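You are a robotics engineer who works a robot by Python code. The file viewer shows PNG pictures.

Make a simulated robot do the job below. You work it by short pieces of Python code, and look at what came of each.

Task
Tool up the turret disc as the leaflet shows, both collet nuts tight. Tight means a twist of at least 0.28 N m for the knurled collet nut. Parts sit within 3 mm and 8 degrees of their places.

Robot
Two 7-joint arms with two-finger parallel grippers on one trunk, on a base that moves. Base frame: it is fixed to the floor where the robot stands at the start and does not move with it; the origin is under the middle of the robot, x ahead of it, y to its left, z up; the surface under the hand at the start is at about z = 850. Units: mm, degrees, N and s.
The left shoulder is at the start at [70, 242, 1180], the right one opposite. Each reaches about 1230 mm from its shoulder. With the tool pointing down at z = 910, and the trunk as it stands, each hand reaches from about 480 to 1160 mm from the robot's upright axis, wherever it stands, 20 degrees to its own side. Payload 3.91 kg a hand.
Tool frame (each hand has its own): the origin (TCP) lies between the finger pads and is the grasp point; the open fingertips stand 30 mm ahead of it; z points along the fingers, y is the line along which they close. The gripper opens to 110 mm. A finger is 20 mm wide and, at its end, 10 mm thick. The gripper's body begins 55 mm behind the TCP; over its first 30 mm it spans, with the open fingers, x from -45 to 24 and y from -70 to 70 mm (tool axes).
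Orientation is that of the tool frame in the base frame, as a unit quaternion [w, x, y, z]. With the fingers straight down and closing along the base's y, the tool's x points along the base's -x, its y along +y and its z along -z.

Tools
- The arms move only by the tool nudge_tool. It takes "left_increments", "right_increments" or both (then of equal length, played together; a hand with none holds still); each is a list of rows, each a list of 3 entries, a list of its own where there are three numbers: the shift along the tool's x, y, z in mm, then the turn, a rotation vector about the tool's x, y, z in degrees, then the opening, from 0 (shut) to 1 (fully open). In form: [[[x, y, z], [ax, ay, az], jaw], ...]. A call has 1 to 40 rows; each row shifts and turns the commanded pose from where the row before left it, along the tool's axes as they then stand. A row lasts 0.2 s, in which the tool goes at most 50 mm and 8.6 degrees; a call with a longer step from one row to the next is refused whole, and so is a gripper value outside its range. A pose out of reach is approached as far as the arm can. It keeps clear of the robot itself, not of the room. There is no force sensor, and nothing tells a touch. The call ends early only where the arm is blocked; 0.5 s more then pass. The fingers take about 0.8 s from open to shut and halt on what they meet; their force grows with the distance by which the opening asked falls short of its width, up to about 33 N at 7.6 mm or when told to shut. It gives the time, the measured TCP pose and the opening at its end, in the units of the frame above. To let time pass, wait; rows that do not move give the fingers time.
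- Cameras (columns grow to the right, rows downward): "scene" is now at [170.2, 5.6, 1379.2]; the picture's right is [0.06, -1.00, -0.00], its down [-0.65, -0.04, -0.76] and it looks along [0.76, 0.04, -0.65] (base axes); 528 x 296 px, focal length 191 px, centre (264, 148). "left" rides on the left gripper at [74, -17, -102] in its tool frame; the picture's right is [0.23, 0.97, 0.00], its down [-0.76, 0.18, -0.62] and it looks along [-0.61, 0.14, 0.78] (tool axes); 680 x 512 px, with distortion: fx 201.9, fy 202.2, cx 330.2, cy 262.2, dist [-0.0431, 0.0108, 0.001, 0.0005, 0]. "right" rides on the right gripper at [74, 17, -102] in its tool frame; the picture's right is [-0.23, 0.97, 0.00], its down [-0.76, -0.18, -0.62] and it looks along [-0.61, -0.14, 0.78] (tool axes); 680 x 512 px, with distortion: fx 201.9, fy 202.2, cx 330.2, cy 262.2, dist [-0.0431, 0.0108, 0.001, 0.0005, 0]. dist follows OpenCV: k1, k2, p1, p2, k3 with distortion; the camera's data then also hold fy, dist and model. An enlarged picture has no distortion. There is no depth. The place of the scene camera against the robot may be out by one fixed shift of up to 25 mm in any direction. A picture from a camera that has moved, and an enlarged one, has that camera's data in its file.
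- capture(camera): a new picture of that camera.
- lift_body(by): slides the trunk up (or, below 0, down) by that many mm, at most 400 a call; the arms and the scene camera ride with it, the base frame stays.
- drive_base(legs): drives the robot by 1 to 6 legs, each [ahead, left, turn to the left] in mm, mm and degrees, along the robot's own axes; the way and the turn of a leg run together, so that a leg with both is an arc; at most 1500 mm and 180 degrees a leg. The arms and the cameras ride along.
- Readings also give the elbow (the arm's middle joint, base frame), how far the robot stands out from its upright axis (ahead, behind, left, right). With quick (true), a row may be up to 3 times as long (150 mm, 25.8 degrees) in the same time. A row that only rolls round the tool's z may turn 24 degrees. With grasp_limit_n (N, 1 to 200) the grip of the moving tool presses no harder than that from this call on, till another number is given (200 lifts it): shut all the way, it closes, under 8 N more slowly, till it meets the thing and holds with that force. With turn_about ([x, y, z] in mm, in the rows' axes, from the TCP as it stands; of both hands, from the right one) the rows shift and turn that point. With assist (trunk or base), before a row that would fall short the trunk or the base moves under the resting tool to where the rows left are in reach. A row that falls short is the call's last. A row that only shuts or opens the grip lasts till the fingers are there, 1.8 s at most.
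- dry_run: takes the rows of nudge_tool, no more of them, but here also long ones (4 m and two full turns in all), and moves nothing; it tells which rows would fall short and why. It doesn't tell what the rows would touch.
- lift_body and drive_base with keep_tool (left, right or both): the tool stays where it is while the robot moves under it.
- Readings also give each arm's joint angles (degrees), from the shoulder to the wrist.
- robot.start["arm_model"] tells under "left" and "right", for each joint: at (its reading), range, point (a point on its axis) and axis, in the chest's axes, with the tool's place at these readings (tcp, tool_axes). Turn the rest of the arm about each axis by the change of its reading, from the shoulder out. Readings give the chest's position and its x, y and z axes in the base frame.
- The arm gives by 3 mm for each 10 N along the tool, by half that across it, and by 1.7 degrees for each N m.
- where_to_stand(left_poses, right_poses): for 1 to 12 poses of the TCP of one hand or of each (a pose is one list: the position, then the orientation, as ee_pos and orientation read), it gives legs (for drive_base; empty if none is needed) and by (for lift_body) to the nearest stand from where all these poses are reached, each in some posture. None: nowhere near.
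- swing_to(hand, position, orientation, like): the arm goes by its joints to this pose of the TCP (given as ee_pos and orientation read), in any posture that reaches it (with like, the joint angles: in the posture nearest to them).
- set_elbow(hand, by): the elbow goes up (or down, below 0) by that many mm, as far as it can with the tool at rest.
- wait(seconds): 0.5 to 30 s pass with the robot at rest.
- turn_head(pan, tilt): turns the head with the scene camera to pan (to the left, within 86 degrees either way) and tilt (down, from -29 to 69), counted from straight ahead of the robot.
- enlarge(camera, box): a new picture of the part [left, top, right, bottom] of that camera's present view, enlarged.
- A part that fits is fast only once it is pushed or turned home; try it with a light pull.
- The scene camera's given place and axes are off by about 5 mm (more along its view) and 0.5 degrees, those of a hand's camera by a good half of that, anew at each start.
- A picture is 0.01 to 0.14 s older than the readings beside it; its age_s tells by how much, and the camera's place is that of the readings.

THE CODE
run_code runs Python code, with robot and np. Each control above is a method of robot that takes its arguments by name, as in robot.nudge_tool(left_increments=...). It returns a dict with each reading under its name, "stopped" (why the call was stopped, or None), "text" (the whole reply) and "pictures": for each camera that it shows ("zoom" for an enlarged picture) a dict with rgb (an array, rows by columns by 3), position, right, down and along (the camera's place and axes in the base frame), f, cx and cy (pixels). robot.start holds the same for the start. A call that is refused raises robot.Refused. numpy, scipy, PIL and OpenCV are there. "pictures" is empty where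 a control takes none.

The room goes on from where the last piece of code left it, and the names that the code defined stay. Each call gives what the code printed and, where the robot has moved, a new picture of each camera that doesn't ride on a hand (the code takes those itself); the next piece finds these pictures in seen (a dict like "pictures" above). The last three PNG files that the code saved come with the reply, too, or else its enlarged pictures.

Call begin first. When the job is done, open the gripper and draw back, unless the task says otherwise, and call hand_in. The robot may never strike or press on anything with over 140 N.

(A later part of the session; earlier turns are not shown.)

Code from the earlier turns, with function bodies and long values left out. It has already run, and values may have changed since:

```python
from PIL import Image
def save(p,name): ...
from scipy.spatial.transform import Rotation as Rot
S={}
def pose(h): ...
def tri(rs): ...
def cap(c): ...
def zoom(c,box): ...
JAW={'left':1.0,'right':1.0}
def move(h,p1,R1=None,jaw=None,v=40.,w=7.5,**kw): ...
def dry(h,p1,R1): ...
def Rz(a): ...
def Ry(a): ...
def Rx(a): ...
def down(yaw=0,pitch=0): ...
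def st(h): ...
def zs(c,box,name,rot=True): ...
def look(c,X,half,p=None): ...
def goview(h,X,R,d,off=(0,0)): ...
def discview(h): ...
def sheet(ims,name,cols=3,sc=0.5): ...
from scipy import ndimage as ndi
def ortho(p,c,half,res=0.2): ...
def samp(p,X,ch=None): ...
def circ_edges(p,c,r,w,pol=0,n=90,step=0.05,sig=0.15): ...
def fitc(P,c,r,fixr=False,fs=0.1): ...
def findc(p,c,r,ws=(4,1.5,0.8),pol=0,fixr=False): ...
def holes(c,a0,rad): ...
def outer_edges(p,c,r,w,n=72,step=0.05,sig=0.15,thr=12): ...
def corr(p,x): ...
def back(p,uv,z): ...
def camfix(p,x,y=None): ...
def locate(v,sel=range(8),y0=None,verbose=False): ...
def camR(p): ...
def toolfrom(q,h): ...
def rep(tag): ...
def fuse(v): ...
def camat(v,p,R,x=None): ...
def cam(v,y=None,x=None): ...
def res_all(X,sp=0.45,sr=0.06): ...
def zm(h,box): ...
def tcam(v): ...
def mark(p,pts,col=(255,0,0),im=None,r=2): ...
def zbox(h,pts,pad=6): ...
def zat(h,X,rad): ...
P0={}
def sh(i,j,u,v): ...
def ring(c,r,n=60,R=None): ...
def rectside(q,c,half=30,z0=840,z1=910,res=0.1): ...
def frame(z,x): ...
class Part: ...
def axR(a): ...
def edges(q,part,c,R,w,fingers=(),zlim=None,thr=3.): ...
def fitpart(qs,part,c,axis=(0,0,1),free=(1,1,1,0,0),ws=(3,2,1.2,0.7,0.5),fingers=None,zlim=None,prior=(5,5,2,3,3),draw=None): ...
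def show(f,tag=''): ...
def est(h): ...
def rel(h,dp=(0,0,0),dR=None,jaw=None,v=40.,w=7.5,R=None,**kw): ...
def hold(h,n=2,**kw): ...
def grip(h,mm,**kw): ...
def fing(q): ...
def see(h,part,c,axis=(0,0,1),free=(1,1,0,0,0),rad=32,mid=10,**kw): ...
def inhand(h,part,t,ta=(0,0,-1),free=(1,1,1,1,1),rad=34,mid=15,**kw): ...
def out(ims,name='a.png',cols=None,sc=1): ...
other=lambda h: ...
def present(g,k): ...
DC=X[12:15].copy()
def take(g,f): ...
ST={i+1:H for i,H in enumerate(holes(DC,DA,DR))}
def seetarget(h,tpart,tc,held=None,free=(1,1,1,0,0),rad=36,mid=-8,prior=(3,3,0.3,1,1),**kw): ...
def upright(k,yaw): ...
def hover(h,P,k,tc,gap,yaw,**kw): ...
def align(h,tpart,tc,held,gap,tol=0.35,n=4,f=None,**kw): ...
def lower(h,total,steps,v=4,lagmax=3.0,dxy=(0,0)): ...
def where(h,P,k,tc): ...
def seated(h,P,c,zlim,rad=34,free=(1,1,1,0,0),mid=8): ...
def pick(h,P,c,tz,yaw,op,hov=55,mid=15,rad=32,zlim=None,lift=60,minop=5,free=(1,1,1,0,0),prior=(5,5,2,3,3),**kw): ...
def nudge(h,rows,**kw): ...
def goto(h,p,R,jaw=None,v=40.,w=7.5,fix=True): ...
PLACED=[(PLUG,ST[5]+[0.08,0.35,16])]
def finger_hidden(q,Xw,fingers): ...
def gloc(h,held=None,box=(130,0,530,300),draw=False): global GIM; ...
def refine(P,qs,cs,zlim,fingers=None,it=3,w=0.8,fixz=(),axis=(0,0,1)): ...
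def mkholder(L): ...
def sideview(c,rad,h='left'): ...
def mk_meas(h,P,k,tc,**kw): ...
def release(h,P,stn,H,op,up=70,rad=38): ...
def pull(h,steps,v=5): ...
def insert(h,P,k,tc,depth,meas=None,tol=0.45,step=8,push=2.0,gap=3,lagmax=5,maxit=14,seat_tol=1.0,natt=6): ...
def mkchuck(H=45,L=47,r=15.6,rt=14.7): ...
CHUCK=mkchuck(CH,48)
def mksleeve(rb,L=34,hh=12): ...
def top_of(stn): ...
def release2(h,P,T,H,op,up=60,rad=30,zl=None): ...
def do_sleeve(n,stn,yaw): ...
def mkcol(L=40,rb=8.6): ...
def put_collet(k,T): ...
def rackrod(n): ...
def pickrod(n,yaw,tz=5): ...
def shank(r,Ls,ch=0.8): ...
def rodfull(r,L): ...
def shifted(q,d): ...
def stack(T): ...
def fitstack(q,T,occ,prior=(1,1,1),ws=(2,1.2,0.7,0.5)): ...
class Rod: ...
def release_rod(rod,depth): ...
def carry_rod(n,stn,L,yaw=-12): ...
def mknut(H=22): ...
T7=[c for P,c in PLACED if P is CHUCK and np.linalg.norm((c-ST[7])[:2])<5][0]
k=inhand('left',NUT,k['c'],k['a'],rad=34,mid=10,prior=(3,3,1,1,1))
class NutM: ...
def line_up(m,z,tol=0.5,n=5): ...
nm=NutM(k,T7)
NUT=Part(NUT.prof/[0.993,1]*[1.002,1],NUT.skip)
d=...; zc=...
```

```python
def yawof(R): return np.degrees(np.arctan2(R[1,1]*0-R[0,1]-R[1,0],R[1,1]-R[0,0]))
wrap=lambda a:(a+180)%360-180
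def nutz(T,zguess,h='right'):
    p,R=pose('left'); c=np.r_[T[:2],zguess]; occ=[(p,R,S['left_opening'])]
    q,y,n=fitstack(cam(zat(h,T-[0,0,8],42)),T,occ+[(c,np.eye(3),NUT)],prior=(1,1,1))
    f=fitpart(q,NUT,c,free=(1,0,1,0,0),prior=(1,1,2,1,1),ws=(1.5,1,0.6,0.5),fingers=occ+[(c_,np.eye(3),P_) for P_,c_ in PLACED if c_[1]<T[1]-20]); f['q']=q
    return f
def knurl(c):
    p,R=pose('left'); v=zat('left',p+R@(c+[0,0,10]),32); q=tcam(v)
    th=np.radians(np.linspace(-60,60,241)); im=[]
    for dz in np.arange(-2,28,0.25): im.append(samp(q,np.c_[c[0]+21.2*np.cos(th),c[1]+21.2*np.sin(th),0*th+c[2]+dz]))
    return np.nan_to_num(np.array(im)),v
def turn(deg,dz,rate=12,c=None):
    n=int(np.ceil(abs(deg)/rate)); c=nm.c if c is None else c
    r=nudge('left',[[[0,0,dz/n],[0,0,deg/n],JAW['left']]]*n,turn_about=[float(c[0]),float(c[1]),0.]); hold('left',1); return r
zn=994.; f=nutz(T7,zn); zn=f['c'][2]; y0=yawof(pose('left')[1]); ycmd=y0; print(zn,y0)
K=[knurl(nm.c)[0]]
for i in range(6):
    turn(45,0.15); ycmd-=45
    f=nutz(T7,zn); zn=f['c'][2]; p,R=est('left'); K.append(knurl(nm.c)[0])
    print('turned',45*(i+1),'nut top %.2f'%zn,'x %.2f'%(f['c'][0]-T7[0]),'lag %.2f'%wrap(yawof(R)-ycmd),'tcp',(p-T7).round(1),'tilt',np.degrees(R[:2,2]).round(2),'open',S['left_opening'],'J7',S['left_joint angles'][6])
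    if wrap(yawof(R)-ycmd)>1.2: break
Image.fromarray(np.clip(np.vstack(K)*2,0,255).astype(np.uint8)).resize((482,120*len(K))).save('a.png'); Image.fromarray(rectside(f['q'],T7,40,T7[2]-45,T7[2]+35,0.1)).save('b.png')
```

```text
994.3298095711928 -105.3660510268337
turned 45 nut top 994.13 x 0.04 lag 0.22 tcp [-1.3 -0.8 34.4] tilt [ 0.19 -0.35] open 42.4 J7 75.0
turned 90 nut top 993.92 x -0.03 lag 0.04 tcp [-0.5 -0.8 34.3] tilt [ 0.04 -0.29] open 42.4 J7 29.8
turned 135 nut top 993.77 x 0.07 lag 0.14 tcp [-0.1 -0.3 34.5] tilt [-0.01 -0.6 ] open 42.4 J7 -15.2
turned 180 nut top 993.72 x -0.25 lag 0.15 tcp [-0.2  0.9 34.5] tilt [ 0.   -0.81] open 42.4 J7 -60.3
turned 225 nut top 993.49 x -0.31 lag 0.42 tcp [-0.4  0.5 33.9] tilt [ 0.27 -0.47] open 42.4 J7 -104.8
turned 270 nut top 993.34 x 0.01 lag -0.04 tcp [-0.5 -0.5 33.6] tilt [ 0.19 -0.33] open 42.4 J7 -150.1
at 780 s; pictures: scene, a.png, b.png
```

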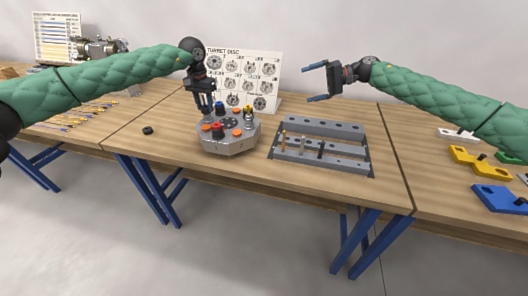

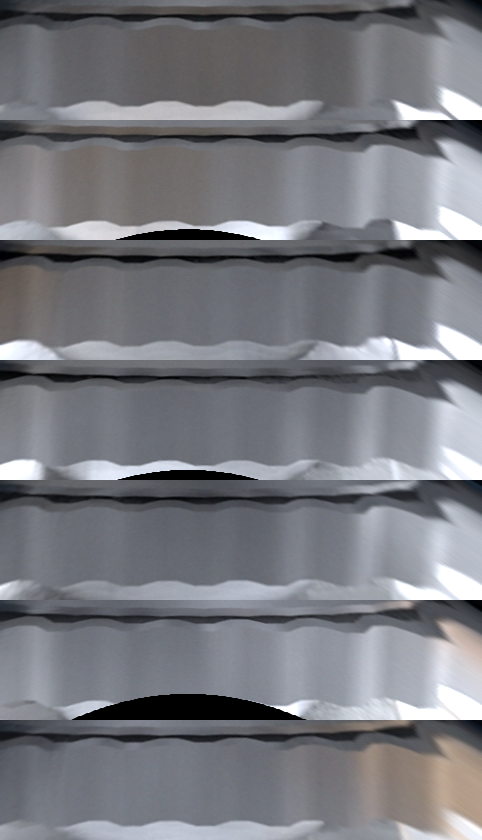

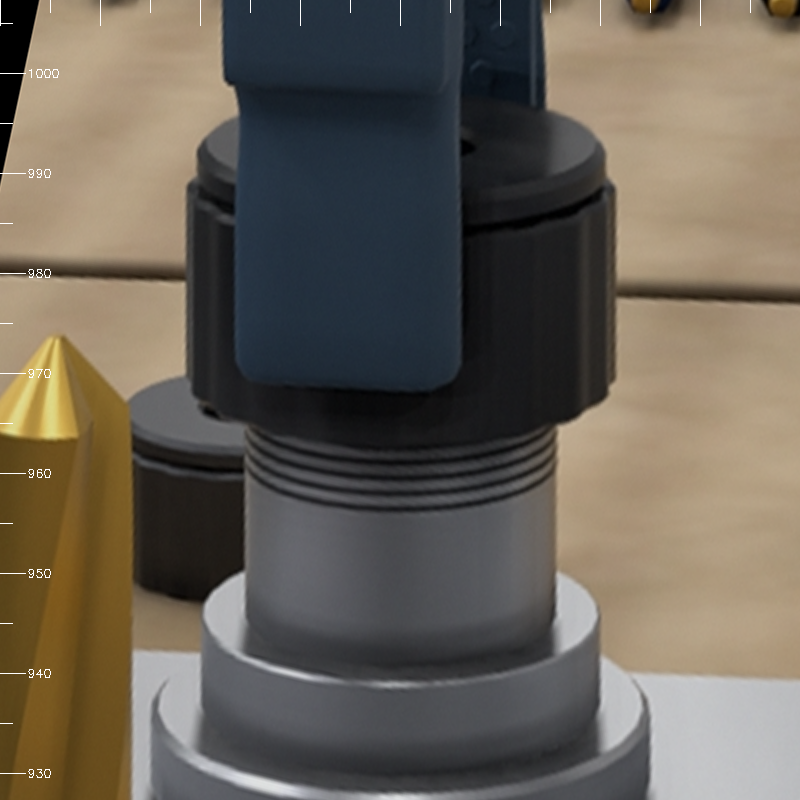

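```python
def kphase(im):
    g=im.mean(2)[14:34]; th=np.linspace(-60,60,241); m=(th>=-54)&(th<18)
    g=g[:,m]; g=g/g.mean(); g=g-ndi.uniform_filter1d(g,36,axis=1,mode='nearest')
    return (g*np.hanning(m.sum())*np.exp(-1j*np.radians(th[m])*20)).sum(1)
def kslip(a,b): return np.degrees(np.angle((kphase(b)*np.conj(kphase(a))).sum()))/20
print([round(kslip(K[0],x),2) for x in K])
def seenut(zt):
    f=inhand('left',NUT,[0,0,zt],free=(1,1,1,0,0),rad=34,mid=10,prior=(3,3,2,1,1),ws=(2.5,1.5,.8,.5)); return f
def regrip(T,zn,limit,j7=150):
    grip('left',58)
    back_=j7-S['left_joint angles'][6]; n=int(np.ceil(abs(back_)/20))
    nudge('left',[[[0,0,0],[0,0,-back_/n],JAW['left']]]*n); hold('left',1)
    for i in range(4):
        p,R=est('left'); f=seenut(p[2]-zn); e=f['c']-[0,0,13.3]; tilt=np.degrees(np.hypot(*R[:2,2]))
        if (np.hypot(*e[:2])<0.6 and abs(e[2])<1.3 and tilt<0.3) or i==3: break
        assert np.abs(e).max()<5
        dR=Rot.from_rotvec(np.cross(R[:,2],[0,0,-1])).as_matrix() if tilt>0.25 else np.eye(3)
        rel('left',R@e*(0.85 if i<2 else 0.6),dR,R=R); hold('left',1)
    o=grip('left',0,grasp_limit_n=limit); f=seenut(f['c'][2]); nm.c=f['c']
    print('regrip',f['c'].round(2),'open',o,'J7',S['left_joint angles'][6],'z',S['left_ee_pos'][2]); return f
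def stroke(T,zn,step=50,total=300,lagstop=0.9,rate=12):
    ycmd=yawof(est('left')[1]); K0=knurl(nm.c)[0]; done=0
    while done<total-1 and S['left_joint angles'][6]-step>-165:
        turn(step,1.5*step/360,rate); ycmd-=step; done+=step
        f=nutz(T,zn); zn=f['c'][2]; p,R=est('left'); lag=wrap(yawof(R)-ycmd); sl=kslip(K0,knurl(nm.c)[0])
        print('  turned',done,'nut top %.2f'%zn,'lag %.2f slip %.2f'%(lag,sl),'tcp',(p-T).round(1),'tilt',np.degrees(R[:2,2]).round(2),'open',S['left_opening'])
        if lag>lagstop or abs(sl)>1.5: return zn,True,f
    return zn,False,f
for s_ in range(2):
    regrip(T7,zn,18); zn,tight,f=stroke(T7,zn)
    if tight: break
Image.fromarray(rectside(f['q'],T7,40,T7[2]-45,T7[2]+35,0.1)).save('b.png')
```

```text
[np.float64(0.0), np.float64(-0.29), np.float64(-0.12), np.float64(0.0), np.float64(-0.63), np.float64(-0.23), np.float64(-0.05)]
regrip [-0.55  0.05 13.44] open 42.4 J7 149.9 z 1006.7
  turned 50 nut top 993.10 lag 0.22 slip -0.11 tcp [-0.  -0.4 33.4] tilt [0.04 0.04] open 42.4
  turned 100 nut top 992.93 lag -0.04 slip -0.01 tcp [ 0.6 -0.1 33.6] tilt [-0.3   0.18] open 42.4
  turned 150 nut top 992.71 lag 0.33 slip 0.24 tcp [-0.3 -1.1 33.1] tilt [-0.26  0.36] open 42.4
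  turned 200 nut top 992.67 lag 0.17 slip 0.10 tcp [-0.3 -0.9 33. ] tilt [0.06 0.39] open 42.4
  turned 250 nut top 992.66 lag 0.10 slip 0.94 tcp [-0.5 -0.8 33.5] tilt [-0.49  0.27] open 42.4
  turned 300 nut top 992.45 lag 0.16 slip 0.15 tcp [-0.9  0.4 32.6] tilt [-0.17  0.24] open 42.4
regrip [ 0.13  0.04 13.68] open 42.6 J7 149.7 z 1005.2
  turned 50 nut top 992.41 lag 0.12 slip -0.07 tcp [-1.7 -1.1 32.9] tilt [-0.1  -0.21] open 42.6
  turned 100 nut top 992.11 lag 0.19 slip -0.11 tcp [-1.5 -0.1 32.6] tilt [ 0.06 -0.2 ] open 42.6
  turned 150 nut top 992.11 lag -0.04 slip 0.21 tcp [-2.2 -0.2 32.9] tilt [0.23 0.04] open 42.6
  turned 200 nut top 992.07 lag 0.08 slip 0.28 tcp [-0.6  0.5 32.8] tilt [ 0.22 -0.14] open 42.6
  turned 250 nut top 992.06 lag 0.01 slip 0.02 tcp [ 0.7  0.3 32.6] tilt [-0.18 -0.42] open 42.6
  turned 300 nut top 991.95 lag -0.02 slip 0.01 tcp [-0.3 -0.2 32.3] tilt [ 0.05 -0.01] open 42.6
at 820 s; pictures: scene, b.png
```

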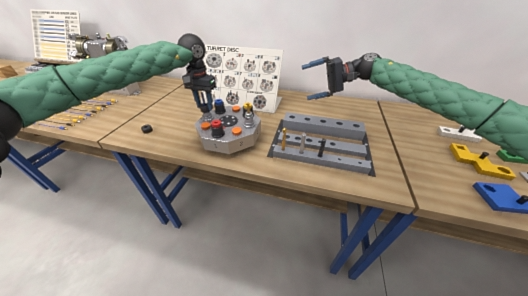

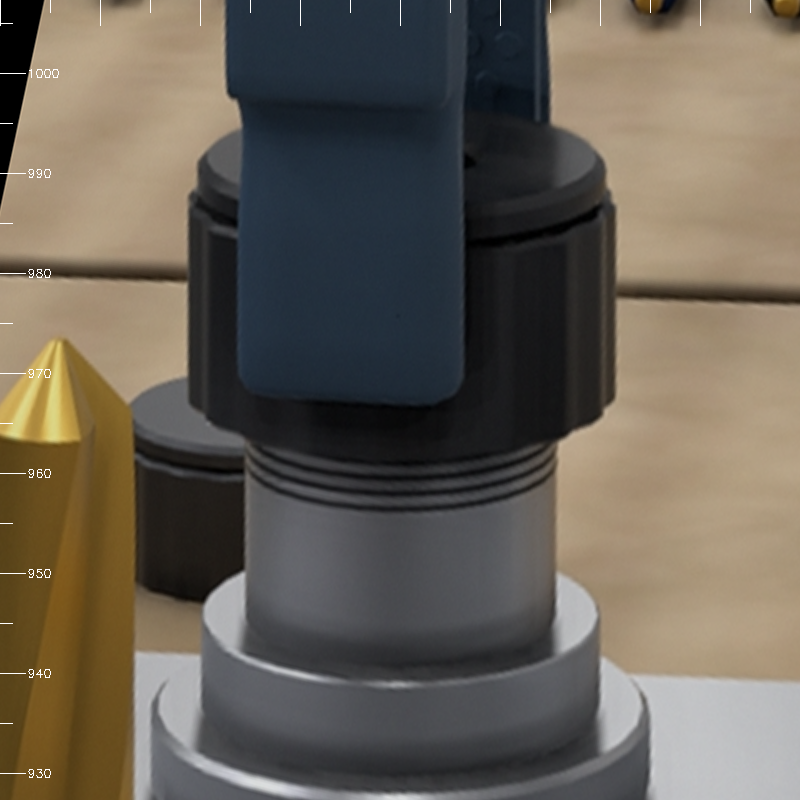

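```python
regrip(T7,zn,18,j7=140)
ims=[]
for i in range(4):
    if i: turn(8,0.03,4)
    q=cam(zat('right',T7+[0,0,20],62))
    ims.append(rectside(q,T7,30,T7[2]-50,T7[2]+80,0.17))
    f=nutz(T7,zn); print(f['c'][2])
Image.fromarray(np.hstack(ims)).save('a.png')
```

```text
regrip [-0.3   0.06 15.03] open 42.1 J7 140.0 z 1004.4
991.803827682433
991.854296739569
991.855528834753
991.8331384441711
at 831 s; pictures: scene, a.png
```

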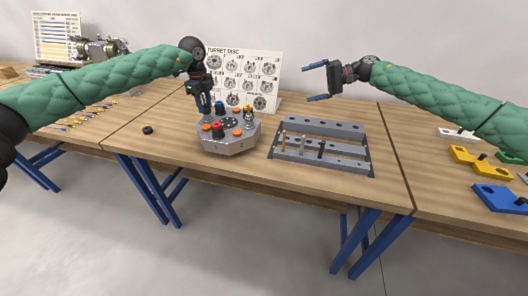

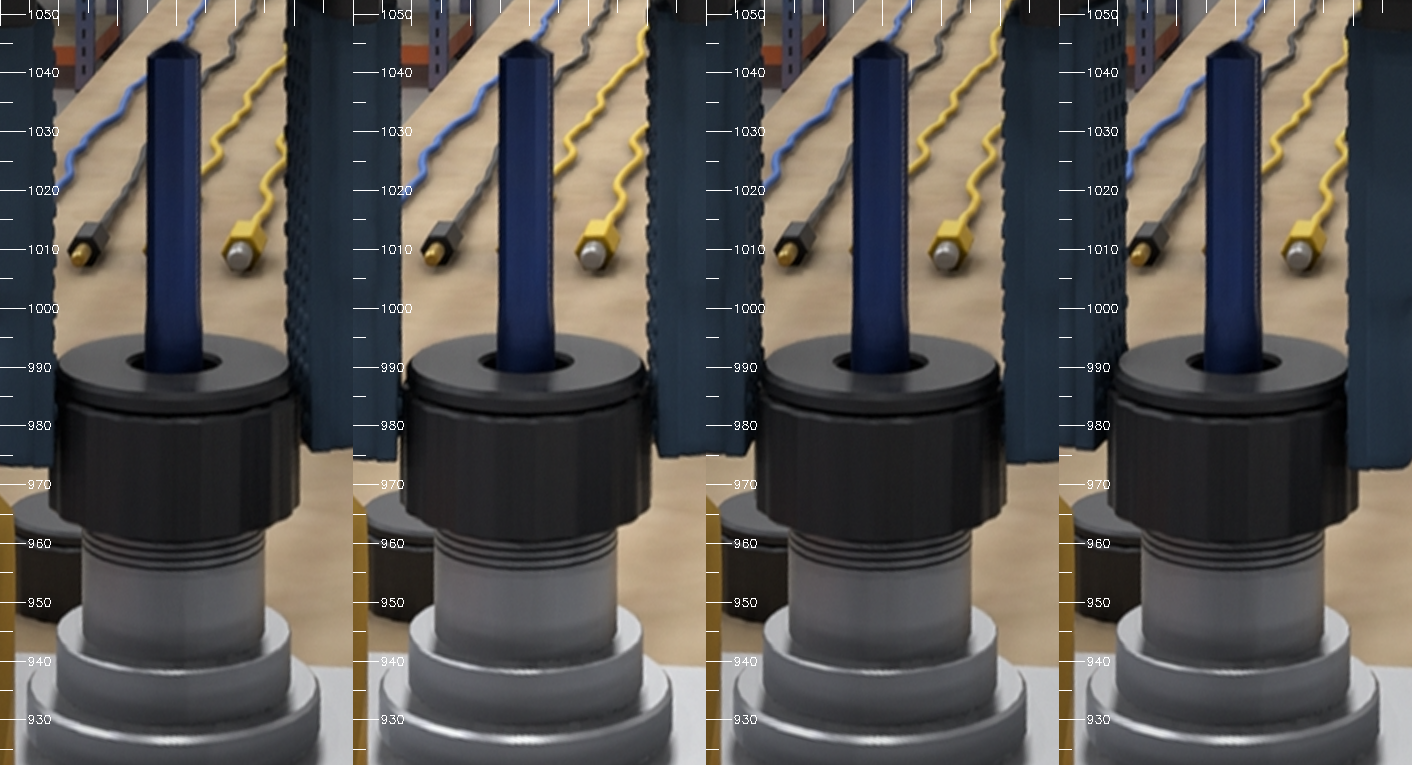

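```python
grip('left',58,grasp_limit_n=200); rel('left',[0,0,95],v=15)
goto('left',[855,285,1100],down(270)); hold('right',1)
p,R=est('left')
q=cam(zat('right',p+[0,0,110],170)); imA=rectside(q,p,150,p[2]-40,p[2]+260,0.5)
goto('left',[855,285,1100],down(180)); hold('right',1); p,R=est('left')
q=cam(zat('right',p+[0,0,110],170)); imB=rectside(q,p,150,p[2]-40,p[2]+260,0.5)
Image.fromarray(np.hstack([imA,imB])).save('a.png'); print(p,q['position'])
```

```text
[ 855.55145848  285.59708078 1099.6922231 ] [ 807.21509863 -227.6174446  1126.46547213]
at 841 s; pictures: scene, a.png
```

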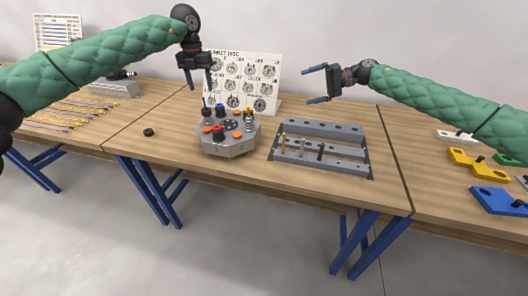

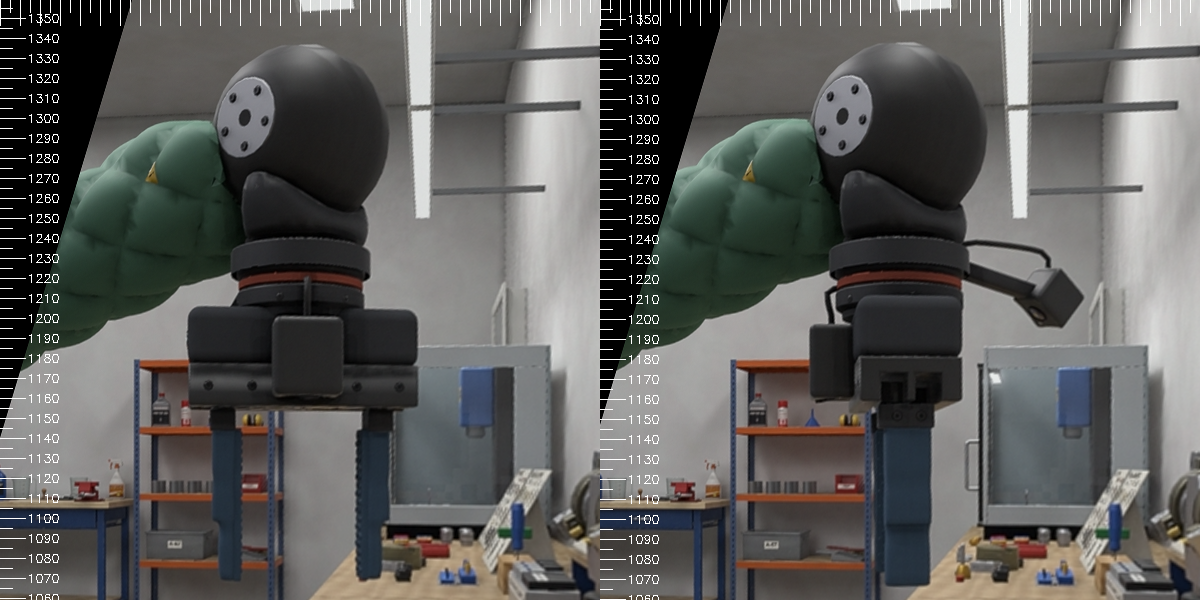

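```python
NUT7=(NUT,np.r_[T7[:2],991.8]); PLACED.append(NUT7)
goto('left',[858,450,1110],down(110),fix=False); goto('left',[858,578,1020],down(60),fix=False)
P0['n1'][2]=874.5
f,g=pick('left',NUT,P0['n1'],14,60,66,hov=60,mid=10,rad=32,prior=(5,5,0.7,1,1),lift=40)
k=inhand('left',NUT,g['t'],rad=34,mid=10,prior=(3,3,1,1,1)); show(k)
goto('left',[850,500,1130],down(60),fix=False)
T3=[c for P,c in PLACED if P is CHUCK and np.linalg.norm((c-ST[3])[:2])<5][0]; print(T3)
def holdpose(T,u,back=0,tilt=8):
    u=np.array([u[0],u[1],0.]); u/=np.linalg.norm(u); t=np.radians(tilt)
    R=frame(-u*np.cos(t)-np.array([0,0,np.sin(t)]),[0,0,1]); return np.r_[T[:2],DC[2]+20.5]-R[:,2]*(19+back),R
ph,Rh=holdpose(T3,(0,-1))
pre=holdpose(T3,(0,-1),70)[0]
print(ph,pre); print(dry('right',pre+[0,-40,110],Rh))
goto('right',pre+[0,-40,110],Rh,jaw=60/110,fix=False); st('right'); print(S['right_elbow'])
print(dry('right',pre,Rh)); print(dry('right',ph,Rh))
```

```text
hover c [857.47 578.66 874.48] a [0. 0. 1.] err 0.07 n 304/303
 at grip [-0.41 -1.08 12.48] err 0.05
 at grip [-1.12 -0.19 14.62] err 0.06
 open 42.4
 c [-0.5  -0.04 14.08] a [-0.007 -0.011 -1.   ] err 0.05 n 269/280
[815.4827113  104.87970851 972.39969841]
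[815.4827113   86.0646152  951.54398733] [815.4827113   16.74585039 961.28610439]
every row is in reach
right [ 815.5  -21.4 1072.1] z [-0.002  0.99  -0.14 ] yaw -89.9 open 59.8 J [85.8, 44.2, -92.3, 98.1, -10.9, 35.7, -87.4] t 859.4
[486.2, -592.9, 1153.3]
every row is in reach
every row is in reach
at 859 s; pictures: scene, 2580_zoom.png, 2584_zoom.png, 2590_zoom.png
```

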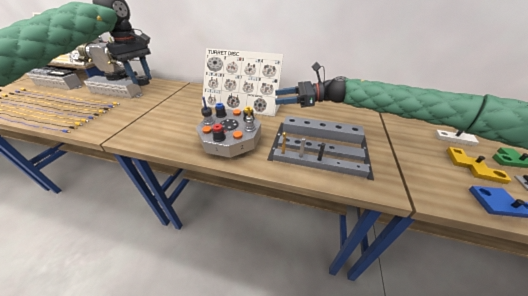

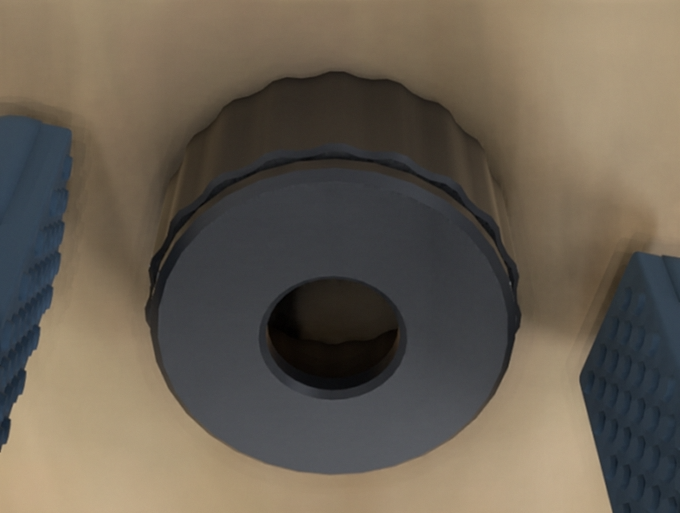

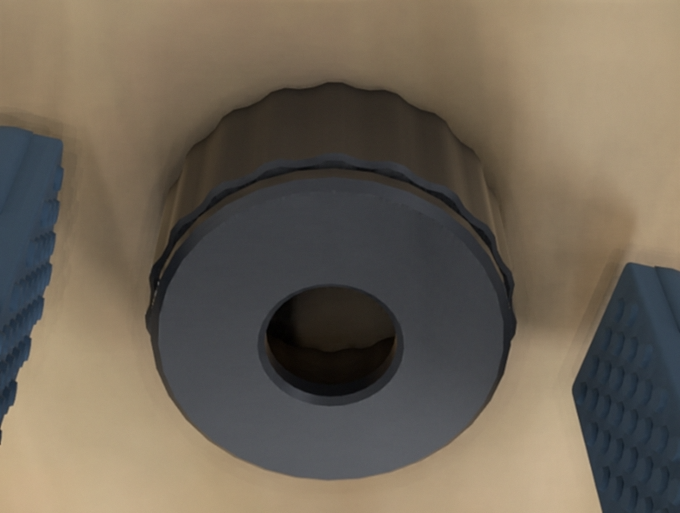

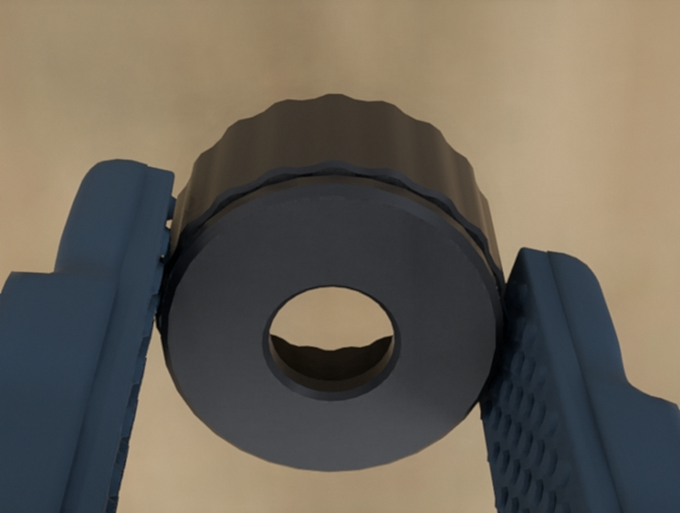

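```python
def seechuck(h,T):
    q=cam(zat(h,T-[0,0,12],42)); qq,y,n=fitstack(q,T,fing(q),prior=(1.5,1.5,1.5)); return qq,y
goto('right',pre,Rh,jaw=54/110,v=12)
q,y=seechuck('right',T3); print(y.round(2),(q['p']-pre).round(2)); st('right')
out([q['rgbm'],cap('right')['rgb']]); save(look('scene',[800,0,960],55),'b.png')
```

```text
[0.64 0.09 0.03] [ 0.05 -0.4   0.65]
right [814.9  16.6 962.3] z [ 0.008  0.99  -0.142] yaw -90.4 open 54.1 J [77.3, 39.9, -91.8, 94.8, -11.5, 33.2, -95.1] t 863.0
at 863 s; pictures: scene, a.png, b.png
```

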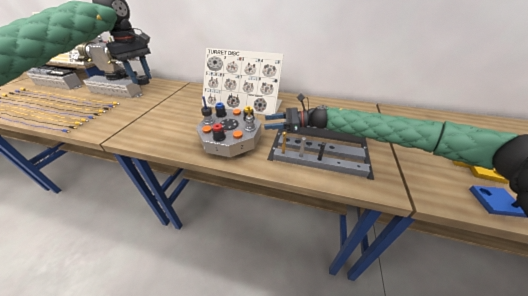

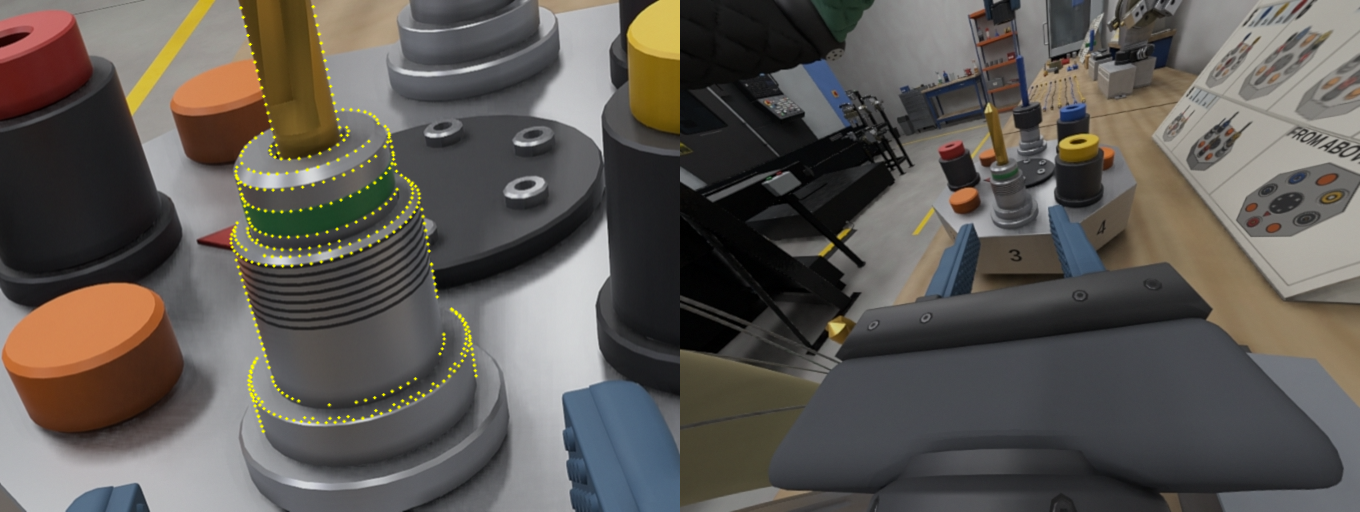

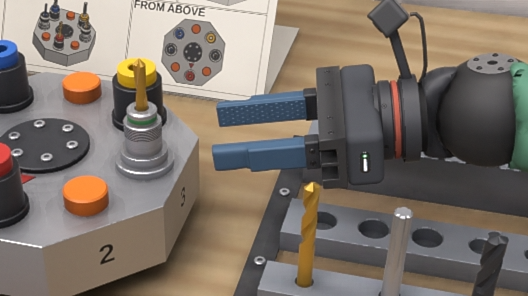

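```python
goto('left',[830,300,1135],down(150),fix=False); goto('left',[T3[0],T3[1],1125],down(240),fix=False); st('left')
k=inhand('left',NUT,k['c'],k['a'],rad=34,mid=10,prior=(3,3,1,.5,.5)); show(k)
hover('left',NUT,k,T3,68,240,v=15)
nm=NutM(k,T3); d,ax,p,R=line_up(nm,60,tol=0.8,n=4)
for z_ in (40,20,4):
    d,ax,p,R=line_up(nm,z_,tol=0.9 if z_>10 else 0.4,n=3 if z_>10 else 6)
out(nm.ims); st('left')
```

```text
left [ 814.4  104.5 1124.2] z [-0.001  0.002 -1.   ] yaw -120.0 open 41.9 J [94.1, 34.4, -80.8, 95.3, -86.0, 100.8, 121.5] t 870.2
 c [-0.48 -0.04 14.72] a [-0.007 -0.009 -1.   ] err 0.05 n 272/275
  hand [-0.48 -0.03 14.73] bottom-chuck [ 0.06  0.23 69.37] tilt [-0.06 -0.07] loc 0.24 [ 0.6 -0.8 -0.1] side diff [-0.55  0.   -0.28] 0.08
  hand [-0.52 -0.04 14.79] bottom-chuck [ 0.48 -0.18 61.02] tilt [-0.03  0.03] loc 0.23 [ 0.4 -0.4 -0. ] side diff [-0.51 -0.   -0.5 ] 0.12
  hand [-0.5  -0.04 14.86] bottom-chuck [ 0.5  -0.13 60.96] tilt [-0.05  0.01] loc 0.23 [ 0.4 -0.4 -0. ] side diff [-0.53 -0.   -0.45] 0.12
  hand [-0.55 -0.03 14.87] bottom-chuck [-0.57  2.55 40.26] tilt [-0.07  0.12] loc 0.20 [0.2 0.6 0.4] side diff [-0.18 -0.   -0.54] 0.11
  hand [-0.57 -0.02 14.98] bottom-chuck [ 0.93  0.21 40.  ] tilt [-0.06  0.01] loc 0.20 [-0.3 -0.2 -0.5] side diff [-0.08 -0.   -0.31] 0.13
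  hand [-0.57 -0.02 14.99] bottom-chuck [ 0.93  0.2  39.99] tilt [-0.05 -0.01] loc 0.20 [-0.2 -0.2 -0.5] side diff [-0.12  0.   -0.28] 0.13
  hand [-0.52  0.01 14.92] bottom-chuck [ 0.76  0.94 20.62] tilt [-0.13 -0.  ] loc 0.17 [ 0.4 -0.7 -0.1] side diff [ 0.01  0.   -0.21] 0.14
  hand [-0.56  0.   14.95] bottom-chuck [ 0.07 -0.54 19.64] tilt [-0.15  0.04] loc 0.17 [0.1 0.  0.1] side diff [ 0.09 -0.   -0.13] 0.14
  hand [-0.56 -0.   14.94] bottom-chuck [ 0.07 -0.54 19.63] tilt [-0.16  0.04] loc 0.17 [0.1 0.  0.1] side diff [ 0.08 -0.   -0.14] 0.13
  hand [-0.56 -0.03 14.97] bottom-chuck [-1.45 -0.53  3.67] tilt [-0.08 -0.06] loc 0.16 [ 0.  -0.2 -0. ] side diff [ 0.07 -0.    0.88] 0.11
  hand [-0.55 -0.01 14.94] bottom-chuck [ 0.42 -0.87  3.87] tilt [-0.1  -0.11] loc 0.16 [ 0.8 -0.3  0.7] side diff [-0.01 -0.    0.87] 0.15
  hand [-0.52  0.01 14.92] bottom-chuck [ 0.61 -0.11  3.93] tilt [-0.09 -0.14] loc 0.16 [ 0.4 -0.   0.3] side diff [-0.14 -0.    0.79] 0.16
  hand [-0.5  -0.   14.86] bottom-chuck [-0.18 -0.47  4.01] tilt [-0.06 -0.17] loc 0.15 [ 0.4 -0.2 -0.2] side diff [-0.13 -0.    0.82] 0.15
  hand [-0.52 -0.01 14.88] bottom-chuck [-0.04  0.28  3.95] tilt [-0.06 -0.15] loc 0.16 [ 0.5 -0.6 -0.2] side diff [-0.16 -0.    0.88] 0.16
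left [ 815.3  106.6 1015.6] z [-0.007  0.    -1.   ] yaw -120.0 open 41.9 J [87.7, 35.3, -83.5, 96.8, -91.4, 95.2, 121.3] t 882.6
at 883 s; pictures: scene, a.png
```

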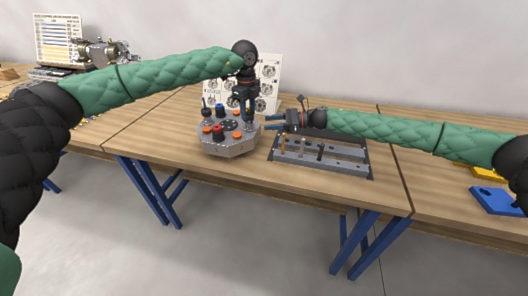

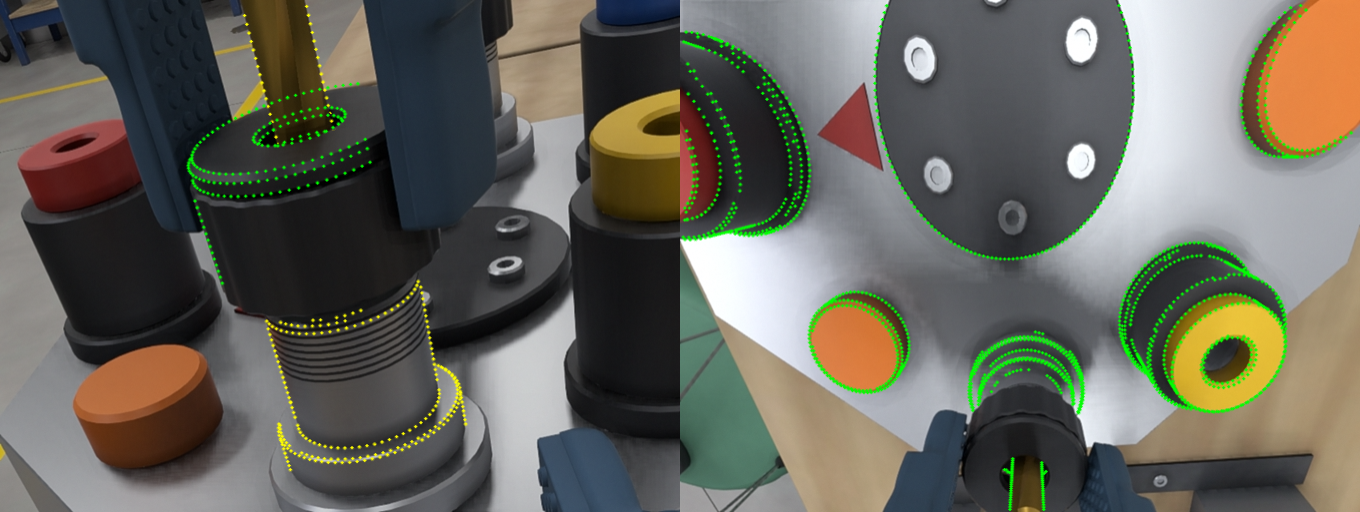

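```python
def take_chuck(h,T,u):
    ph,Rh=holdpose(T,u)
    for back_ in (40,12,0,0,0):
        q,y=seechuck(h,T); tgt=holdpose(T,u,back_)[0]; e=tgt-q['p']; print('  at',(q['p']-ph).round(2),'y',y.round(2),'tilt %.2f'%np.degrees(Rot.from_matrix(Rh@q['R'].T).magnitude()))
        if back_==0 and np.abs(e).max()<0.7: break
        rel(h,e if np.linalg.norm(e)>3 else 0.8*e,Rh@q['R'].T if np.degrees(Rot.from_matrix(Rh@q['R'].T).magnitude())>0.3 else None,R=q['R'],v=8); hold(h,1)
    q,y=seechuck(h,T); print('  at',(q['p']-ph).round(2)); return q
q=take_chuck('right',T3,(0,-1)); ims=[q['rgbm']]
if np.abs(q['p']-ph).max()<1.3:
    print('open',grip('right',0,grasp_limit_n=200)); q,y=seechuck('right',T3); print((q['p']-ph).round(2)); ims.append(q['rgbm'])
out(ims); save(look('scene',T3+[0,-30,0],40),'b.png')
```

```text
at [  0.05 -71.05  11.14] y [-0.29  1.4   0.55] tilt 0.50
  at [  0.38 -41.85   7.31] y [ 0.56 -0.98  1.17] tilt 0.25
  at [  0.85 -10.67   0.15] y [ 0.26 -0.45  1.46] tilt 0.30
  at [0.08 0.29 0.13] y [ 0.38 -1.15  1.41] tilt 0.33
  at [0.08 0.27 0.15]
open 39.0
[-0.04  1.47 -1.26]
at 889 s; pictures: scene, a.png, b.png
```

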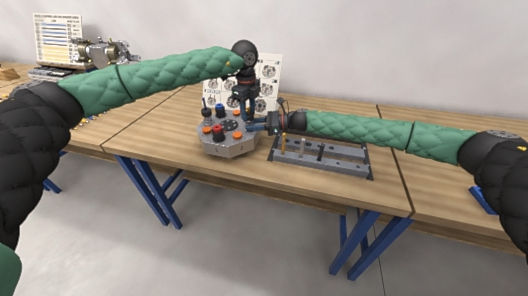

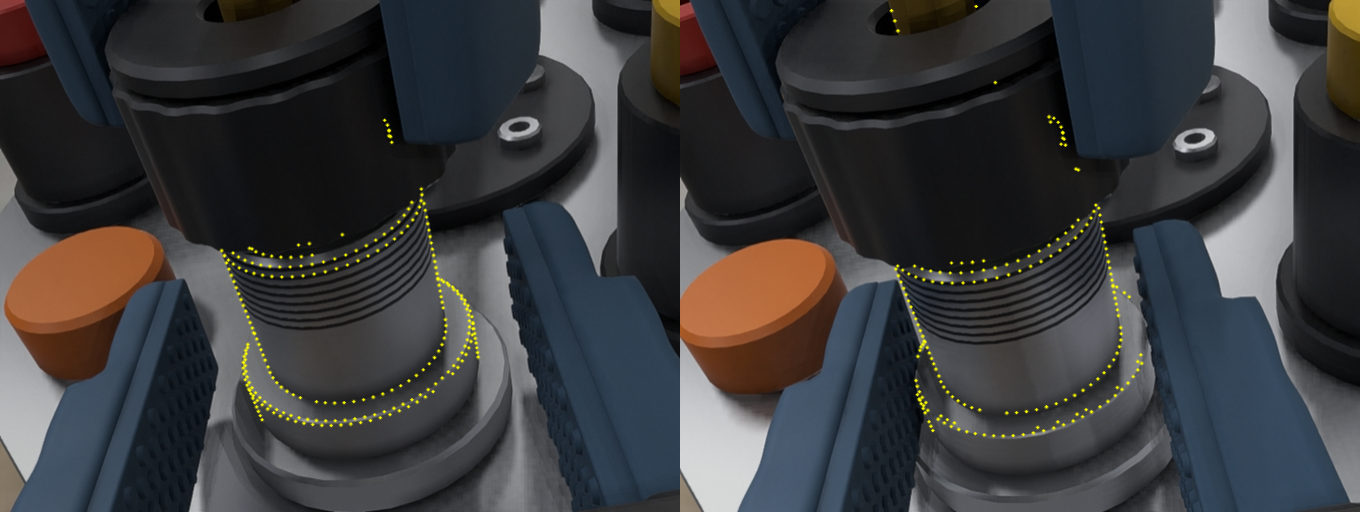

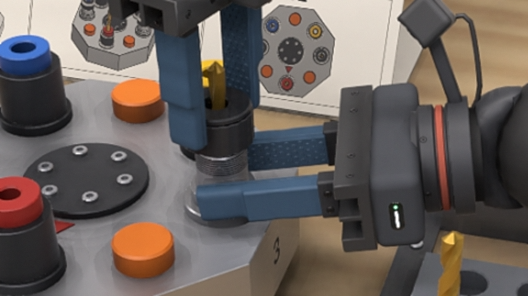

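```python
TH,HH='left','right'     # turning hand, holding hand
def nutz(T,zguess):
    p,R=pose(TH); c=np.r_[T[:2],zguess]; occ=[(p,R,S[TH+'_opening'])]
    q=cam(zat(HH,T+[0,0,0],40)); occ+=fing(q)
    q,y,n=fitstack(q,T,occ+[(c,np.eye(3),NUT)],prior=(1,1,1))
    f=fitpart(q,NUT,c,free=(1,1,1,0,0),prior=(.3,.3,2,1,1),ws=(2,1.2,0.6,0.5),fingers=occ); f['q']=q
    return f
def knurl(c):
    p,R=pose(TH); v=zat(TH,p+R@(c+[0,0,10]),32); q=tcam(v); o=0 if TH=='left' else 36
    th=np.radians(np.linspace(-60,60,241)+o); im=[]
    for dz in np.arange(-2,28,0.25): im.append(samp(q,np.c_[c[0]+21.2*np.cos(th),c[1]+21.2*np.sin(th),0*th+c[2]+dz]))
    return np.nan_to_num(np.array(im)),v
def turn(deg,dz,rate=12):
    n=int(np.ceil(abs(deg)/rate)); c=nm.c
    r=nudge(TH,[[[0,0,dz/n],[0,0,deg/n],JAW[TH]]]*n,turn_about=[float(c[0]),float(c[1]),0.]); hold(TH,1); return r
j7=lambda: S[TH+'_joint angles'][6]*(1 if TH=='left' else -1)
def seenut(zt): return inhand(TH,NUT,[0,0,zt],free=(1,1,1,0,0),rad=34,mid=10,prior=(3,3,2,1,1),ws=(2.5,1.5,.8,.5))
def centre(zn,tz=14.5):
    for i in range(4):
        p,R=est(TH); f=seenut(p[2]-zn); e=f['c']-[0,0,tz]; tilt=np.degrees(np.hypot(*R[:2,2]))
        if (np.hypot(*e[:2])<0.6 and abs(e[2])<1.3 and tilt<0.3) or i==3: break
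        assert np.abs(e).max()<5
        dR=Rot.from_rotvec(np.cross(R[:,2],[0,0,-1])).as_matrix() if tilt>0.25 else np.eye(3)
        rel(TH,R@e*(0.85 if i<2 else 0.6),dR,R=R); hold(TH,1)
    return f
def regrip(T,zn,limit,to=150):
    grip(TH,56)
    back_=to-j7(); n=int(np.ceil(abs(back_)/20))
    if n: nudge(TH,[[[0,0,0],[0,0,-back_/n],JAW[TH]]]*n); hold(TH,1)
    f=centre(zn); o=grip(TH,0,grasp_limit_n=limit); f=seenut(f['c'][2]); nm.c=f['c']
    print('regrip',f['c'].round(2),'open',o,'J7',j7(),'z',S[TH+'_ee_pos'][2]); return f
def stroke(T,zn,step=50,total=300,lagstop=0.9,rate=12,pitch=1.5):
    ycmd=yawof(est(TH)[1]); K0=knurl(nm.c)[0]; done=0; Rh0=est(HH)[1]; f=None
    while done<total-1 and j7()-step>-165:
        r=turn(step,pitch*step/360,rate); ycmd-=step; done+=step
        f=nutz(T,zn); zn=f['c'][2]; p,R=est(TH); lag=wrap(yawof(R)-ycmd); sl=kslip(K0,knurl(nm.c)[0])
        hy=np.degrees(Rot.from_matrix(est(HH)[1]@Rh0.T).as_rotvec()[2])
        print('  turned',done,'nut top %.2f'%zn,'lag %.2f slip %.2f holder %.2f'%(lag,sl,hy),'tcp',(p-T).round(1),'tilt',np.degrees(R[:2,2]).round(2),'open',S[TH+'_opening'],S[HH+'_opening'])
        if lag>lagstop or abs(sl)>1.5 or r['stopped']: return zn,True,f
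    return zn,False,f
d,ax,p,R=nm(); zc=d[2]
for s_ in (4,2,2,2,2):
    rel('left',[-0.6*d[0] if abs(d[0])>.3 else 0,-0.6*d[1] if abs(d[1])>.3 else 0,-s_],v=2); hold('left',1); zc-=s_
    d,ax,p,R=nm(); print('     lag %.1f'%(d[2]-zc))
    if d[2]-zc>1.5: break
f=nutz(T3,T3[2]+24+d[2]); zn=f['c'][2]; print(zn)
if d[2]<-1.5:
    zn,tight,f=stroke(T3,zn,step=45,total=270)
out(f['ims'])
```

```text
hand [-0.57 -0.04 14.89] bottom-chuck [0.34 0.88 4.7 ] tilt [-0.04  0.04] loc 0.16 [-0.  -0.  -0.2] side diff [-0.21 -0.   -0.07] 0.10
  hand [-0.58 -0.02 14.94] bottom-chuck [-0.26  0.04  0.78] tilt [-0.02 -0.01] loc 0.15 [-0.1 -0.2  0.5] side diff [-0.16 -0.    0.9 ] 0.12
     lag 0.1
  hand [-0.52 -0.   14.83] bottom-chuck [ 0.12  0.23 -1.57] tilt [-0.01 -0.05] loc 0.15 [-0.  -0.3 -0.1] side diff [-0.17 -0.    0.89] 0.10
     lag -0.3
  hand [-0.54 -0.01 15.04] bottom-chuck [ 0.34  0.19 -2.95] tilt [-0.31 -0.54] loc 0.15 [ 1.  -0.5  0.3] side diff [-0.06 -0.01  1.11] 0.12
     lag 0.3
  hand [-0.58 -0.04 15.03] bottom-chuck [ 0.31  0.14 -2.95] tilt [-0.21 -0.51] loc 0.15 [ 1.1 -0.5  0.3] side diff [-0.04 -0.01  1.14] 0.11
     lag 2.3
993.9687681888009
  turned 45 nut top 994.15 lag 0.02 slip -0.07 holder 0.06 tcp [ 1.4 -0.3 35.9] tilt [-0.56 -0.09] open 41.9 38.8
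  turned 90 nut top 993.47 lag 0.06 slip 0.46 holder -0.07 tcp [ 0.4 -0.5 34.9] tilt [-0.19  0.03] open 41.9 38.8
  turned 135 nut top 993.32 lag 0.01 slip 0.71 holder -0.11 tcp [ 0.4 -0.1 34.8] tilt [-0.37 -0.11] open 42.1 38.8
  turned 180 nut top 993.23 lag -0.24 slip 1.12 holder -0.06 tcp [ 0.8 -0.4 35.1] tilt [-0.27 -0.25] open 42.1 38.8
  turned 225 nut top 992.37 lag -0.19 slip 1.57 holder -0.13 tcp [-0.2  0.  34.7] tilt [-0.38 -0.05] open 42.1 38.8
at 900 s; pictures: scene, a.png
```

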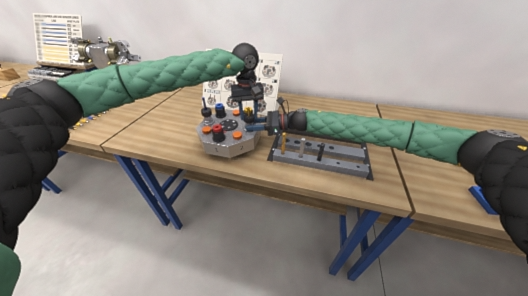

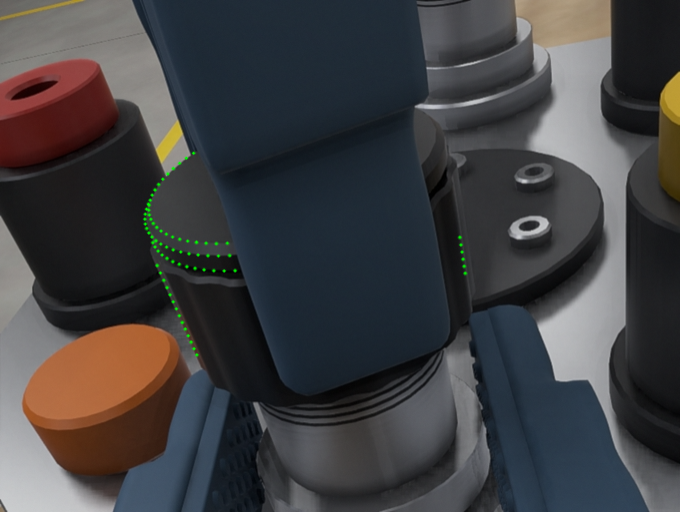

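```python
def stroke(T,zn,step=50,total=300,lagstop=0.6,rate=12,pitch=1.5):
    ycmd=yawof(est(TH)[1]); K0=knurl(nm.c)[0]; done=0; Rh0=est(HH)[1]; f=None
    while done<total-1 and j7()-step>-165:
        r=turn(step,pitch*step/360,rate); ycmd-=step; done+=step
        f=nutz(T,zn); zn=f['c'][2]; p,R=est(TH); lag=wrap(yawof(R)-ycmd); K1=knurl(nm.c)[0]; sl=kslip(K0,K1); K0=K1
        hy=np.degrees(Rot.from_matrix(est(HH)[1]@Rh0.T).as_rotvec()[2])
        print('  turned',done,'nut top %.2f'%zn,'lag %.2f slip %.2f holder %.2f'%(lag,sl,hy),'tcp',(p-T).round(1),'tilt',np.degrees(R[:2,2]).round(2),'open',S[TH+'_opening'],S[HH+'_opening'])
        if lag>lagstop or abs(sl)>2 or abs(hy)>0.6 or r['stopped']: return zn,True,f
    return zn,False,f
for s_ in range(3):
    regrip(T3,zn,20); zn,tight,f=stroke(T3,zn)
    if tight: break
out(f['ims'])
```

```text
regrip [ 0.65  0.14 14.65] open 42.5 J7 150.4 z 1005.5
  turned 50 nut top 993.15 lag -0.20 slip -0.45 holder -0.09 tcp [-0.1 -0.5 33.5] tilt [ 0.19 -0.23] open 42.5 38.8
  turned 100 nut top 992.67 lag -0.48 slip 0.18 holder -0.14 tcp [-0.1  0.4 35.3] tilt [-0.06 -0.02] open 42.5 38.8
  turned 150 nut top 992.67 lag -0.41 slip -0.18 holder -0.17 tcp [-0.2  1.3 35. ] tilt [-0.22  0.04] open 42.5 38.8
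  turned 200 nut top 992.42 lag -0.11 slip 0.02 holder -0.25 tcp [ 0.3  1.1 34.1] tilt [ 0.1  -0.09] open 42.0 38.8
  turned 250 nut top 992.63 lag -0.46 slip -0.14 holder -0.23 tcp [ 0.5  1.  33.9] tilt [-0.05 -0.2 ] open 42.0 38.8
  turned 300 nut top 992.32 lag -0.38 slip -0.88 holder -0.17 tcp [ 1.3 -0.1 33.6] tilt [-0.1  -0.03] open 42.0 38.8
regrip [ 0.75  0.06 15.21] open 42.1 J7 150.1 z 1005.3
  turned 50 nut top 992.13 lag -0.11 slip -0.31 holder -0.09 tcp [-1.3 -0.6 32.7] tilt [-0.05 -0.02] open 42.1 38.8
  turned 100 nut top 991.88 lag -0.11 slip 0.00 holder -0.06 tcp [-0.7 -0.2 33.6] tilt [ 0.13 -0.14] open 42.1 38.8
  turned 150 nut top 991.13 lag -0.02 slip -0.24 holder -0.05 tcp [-0.3  1.1 32.9] tilt [ 0.16 -0.28] open 42.1 38.8
  turned 200 nut top 991.29 lag -0.21 slip -0.49 holder -0.06 tcp [ 1.1  1.1 33.5] tilt [ 0.14 -0.15] open 42.1 38.8
  turned 250 nut top 991.33 lag -0.10 slip 0.08 holder -0.04 tcp [ 1.3  0.8 33. ] tilt [ 0.34 -0.17] open 41.8 38.8
  turned 300 nut top 990.27 lag 0.15 slip -0.17 holder 0.00 tcp [ 1.2 -0.3 33.9] tilt [ 0.08 -0.18] open 41.8 38.8
regrip [-0.32  0.09 14.79] open 42.1 J7 149.8 z 1004.6
  turned 50 nut top 990.86 lag 0.05 slip -0.16 holder -0.00 tcp [ 0.   0.6 31.8] tilt [0.5  0.04] open 42.1 39.0
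  turned 100 nut top 990.56 lag -0.19 slip -0.29 holder -0.00 tcp [-0.3 -0.1 32.7] tilt [ 0.34 -0.05] open 42.1 39.0
  turned 150 nut top 989.85 lag -0.01 slip -0.17 holder 0.05 tcp [-0.2 -0.3 32.6] tilt [ 0.1  -0.01] open 42.0 39.0
  turned 200 nut top 989.91 lag 0.07 slip -0.04 holder -0.03 tcp [ 0.2 -0.3 31.7] tilt [-0.08 -0.28] open 42.0 39.0
  turned 250 nut top 990.06 lag 0.03 slip -1.71 holder -0.06 tcp [ 0.5 -0.4 32.9] tilt [0.17 0.07] open 41.9 39.0
  turned 300 nut top 989.65 lag -0.19 slip -8.86 holder 0.01 tcp [ 0.6  0.1 33.5] tilt [ 0.12 -0.17] open 41.4 39.0
at 954 s; pictures: scene, a.png
```

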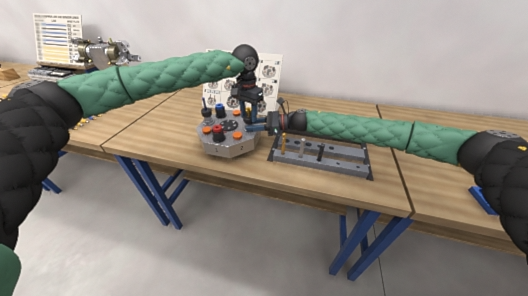

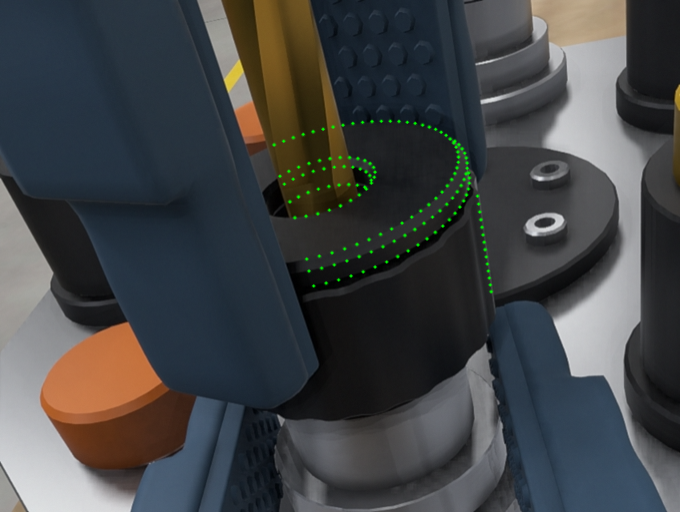

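```python
def knurlH(T,zn):
    """knurl as the holding hand sees it, in that hand's own frame"""
    v=zat(HH,np.r_[T[:2],zn-8],28); q=tcam(v); return v
f0=regrip(T3,zn,200,to=130)
ycmd=yawof(est(TH)[1]); K=[knurl(nm.c)[0]]; Rh0=est(HH)[1]; HV=[knurlH(T3,zn)['rgb']]
for i in range(5):
    r=nudge(TH,[[[0,0,0.02],[0,0,6],0]],turn_about=[float(nm.c[0]),float(nm.c[1]),0.]); ycmd-=6
    l0=wrap(yawof(pose(TH)[1])-ycmd); hold(TH,1); p,R=est(TH); K.append(knurl(nm.c)[0]); HV.append(knurlH(T3,zn)['rgb'])
    hy=np.degrees(Rot.from_matrix(est(HH)[1]@Rh0.T).as_rotvec()[2]); lag=wrap(yawof(R)-ycmd)
    print('lag %.2f then %.2f slip %.2f holder %.2f'%(l0,lag,kslip(K[-2],K[-1]),hy),S[TH+'_opening'],S[HH+'_opening'],j7())
    if lag>1.2: break
Image.fromarray(np.clip(np.vstack(K)*2,0,255).astype(np.uint8)).resize((482,120*len(K))).save('a.png'); out(HV,'b.png',3,0.7)
```

```text
regrip [ 0.24  0.   14.68] open 42.3 J7 130.0 z 1004.7
lag 0.09 then 0.04 slip 0.11 holder -0.03 42.3 39.0 124.1
lag 0.04 then 0.06 slip 0.13 holder -0.03 42.3 39.0 118.0
lag 0.35 then 0.33 slip -0.22 holder -0.04 42.3 39.0 112.3
lag 0.09 then 0.15 slip -0.04 holder -0.07 42.3 39.0 106.1
lag 0.11 then 0.18 slip 0.06 holder -0.00 42.3 39.0 100.1
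at 966 s; pictures: scene, a.png, b.png
```

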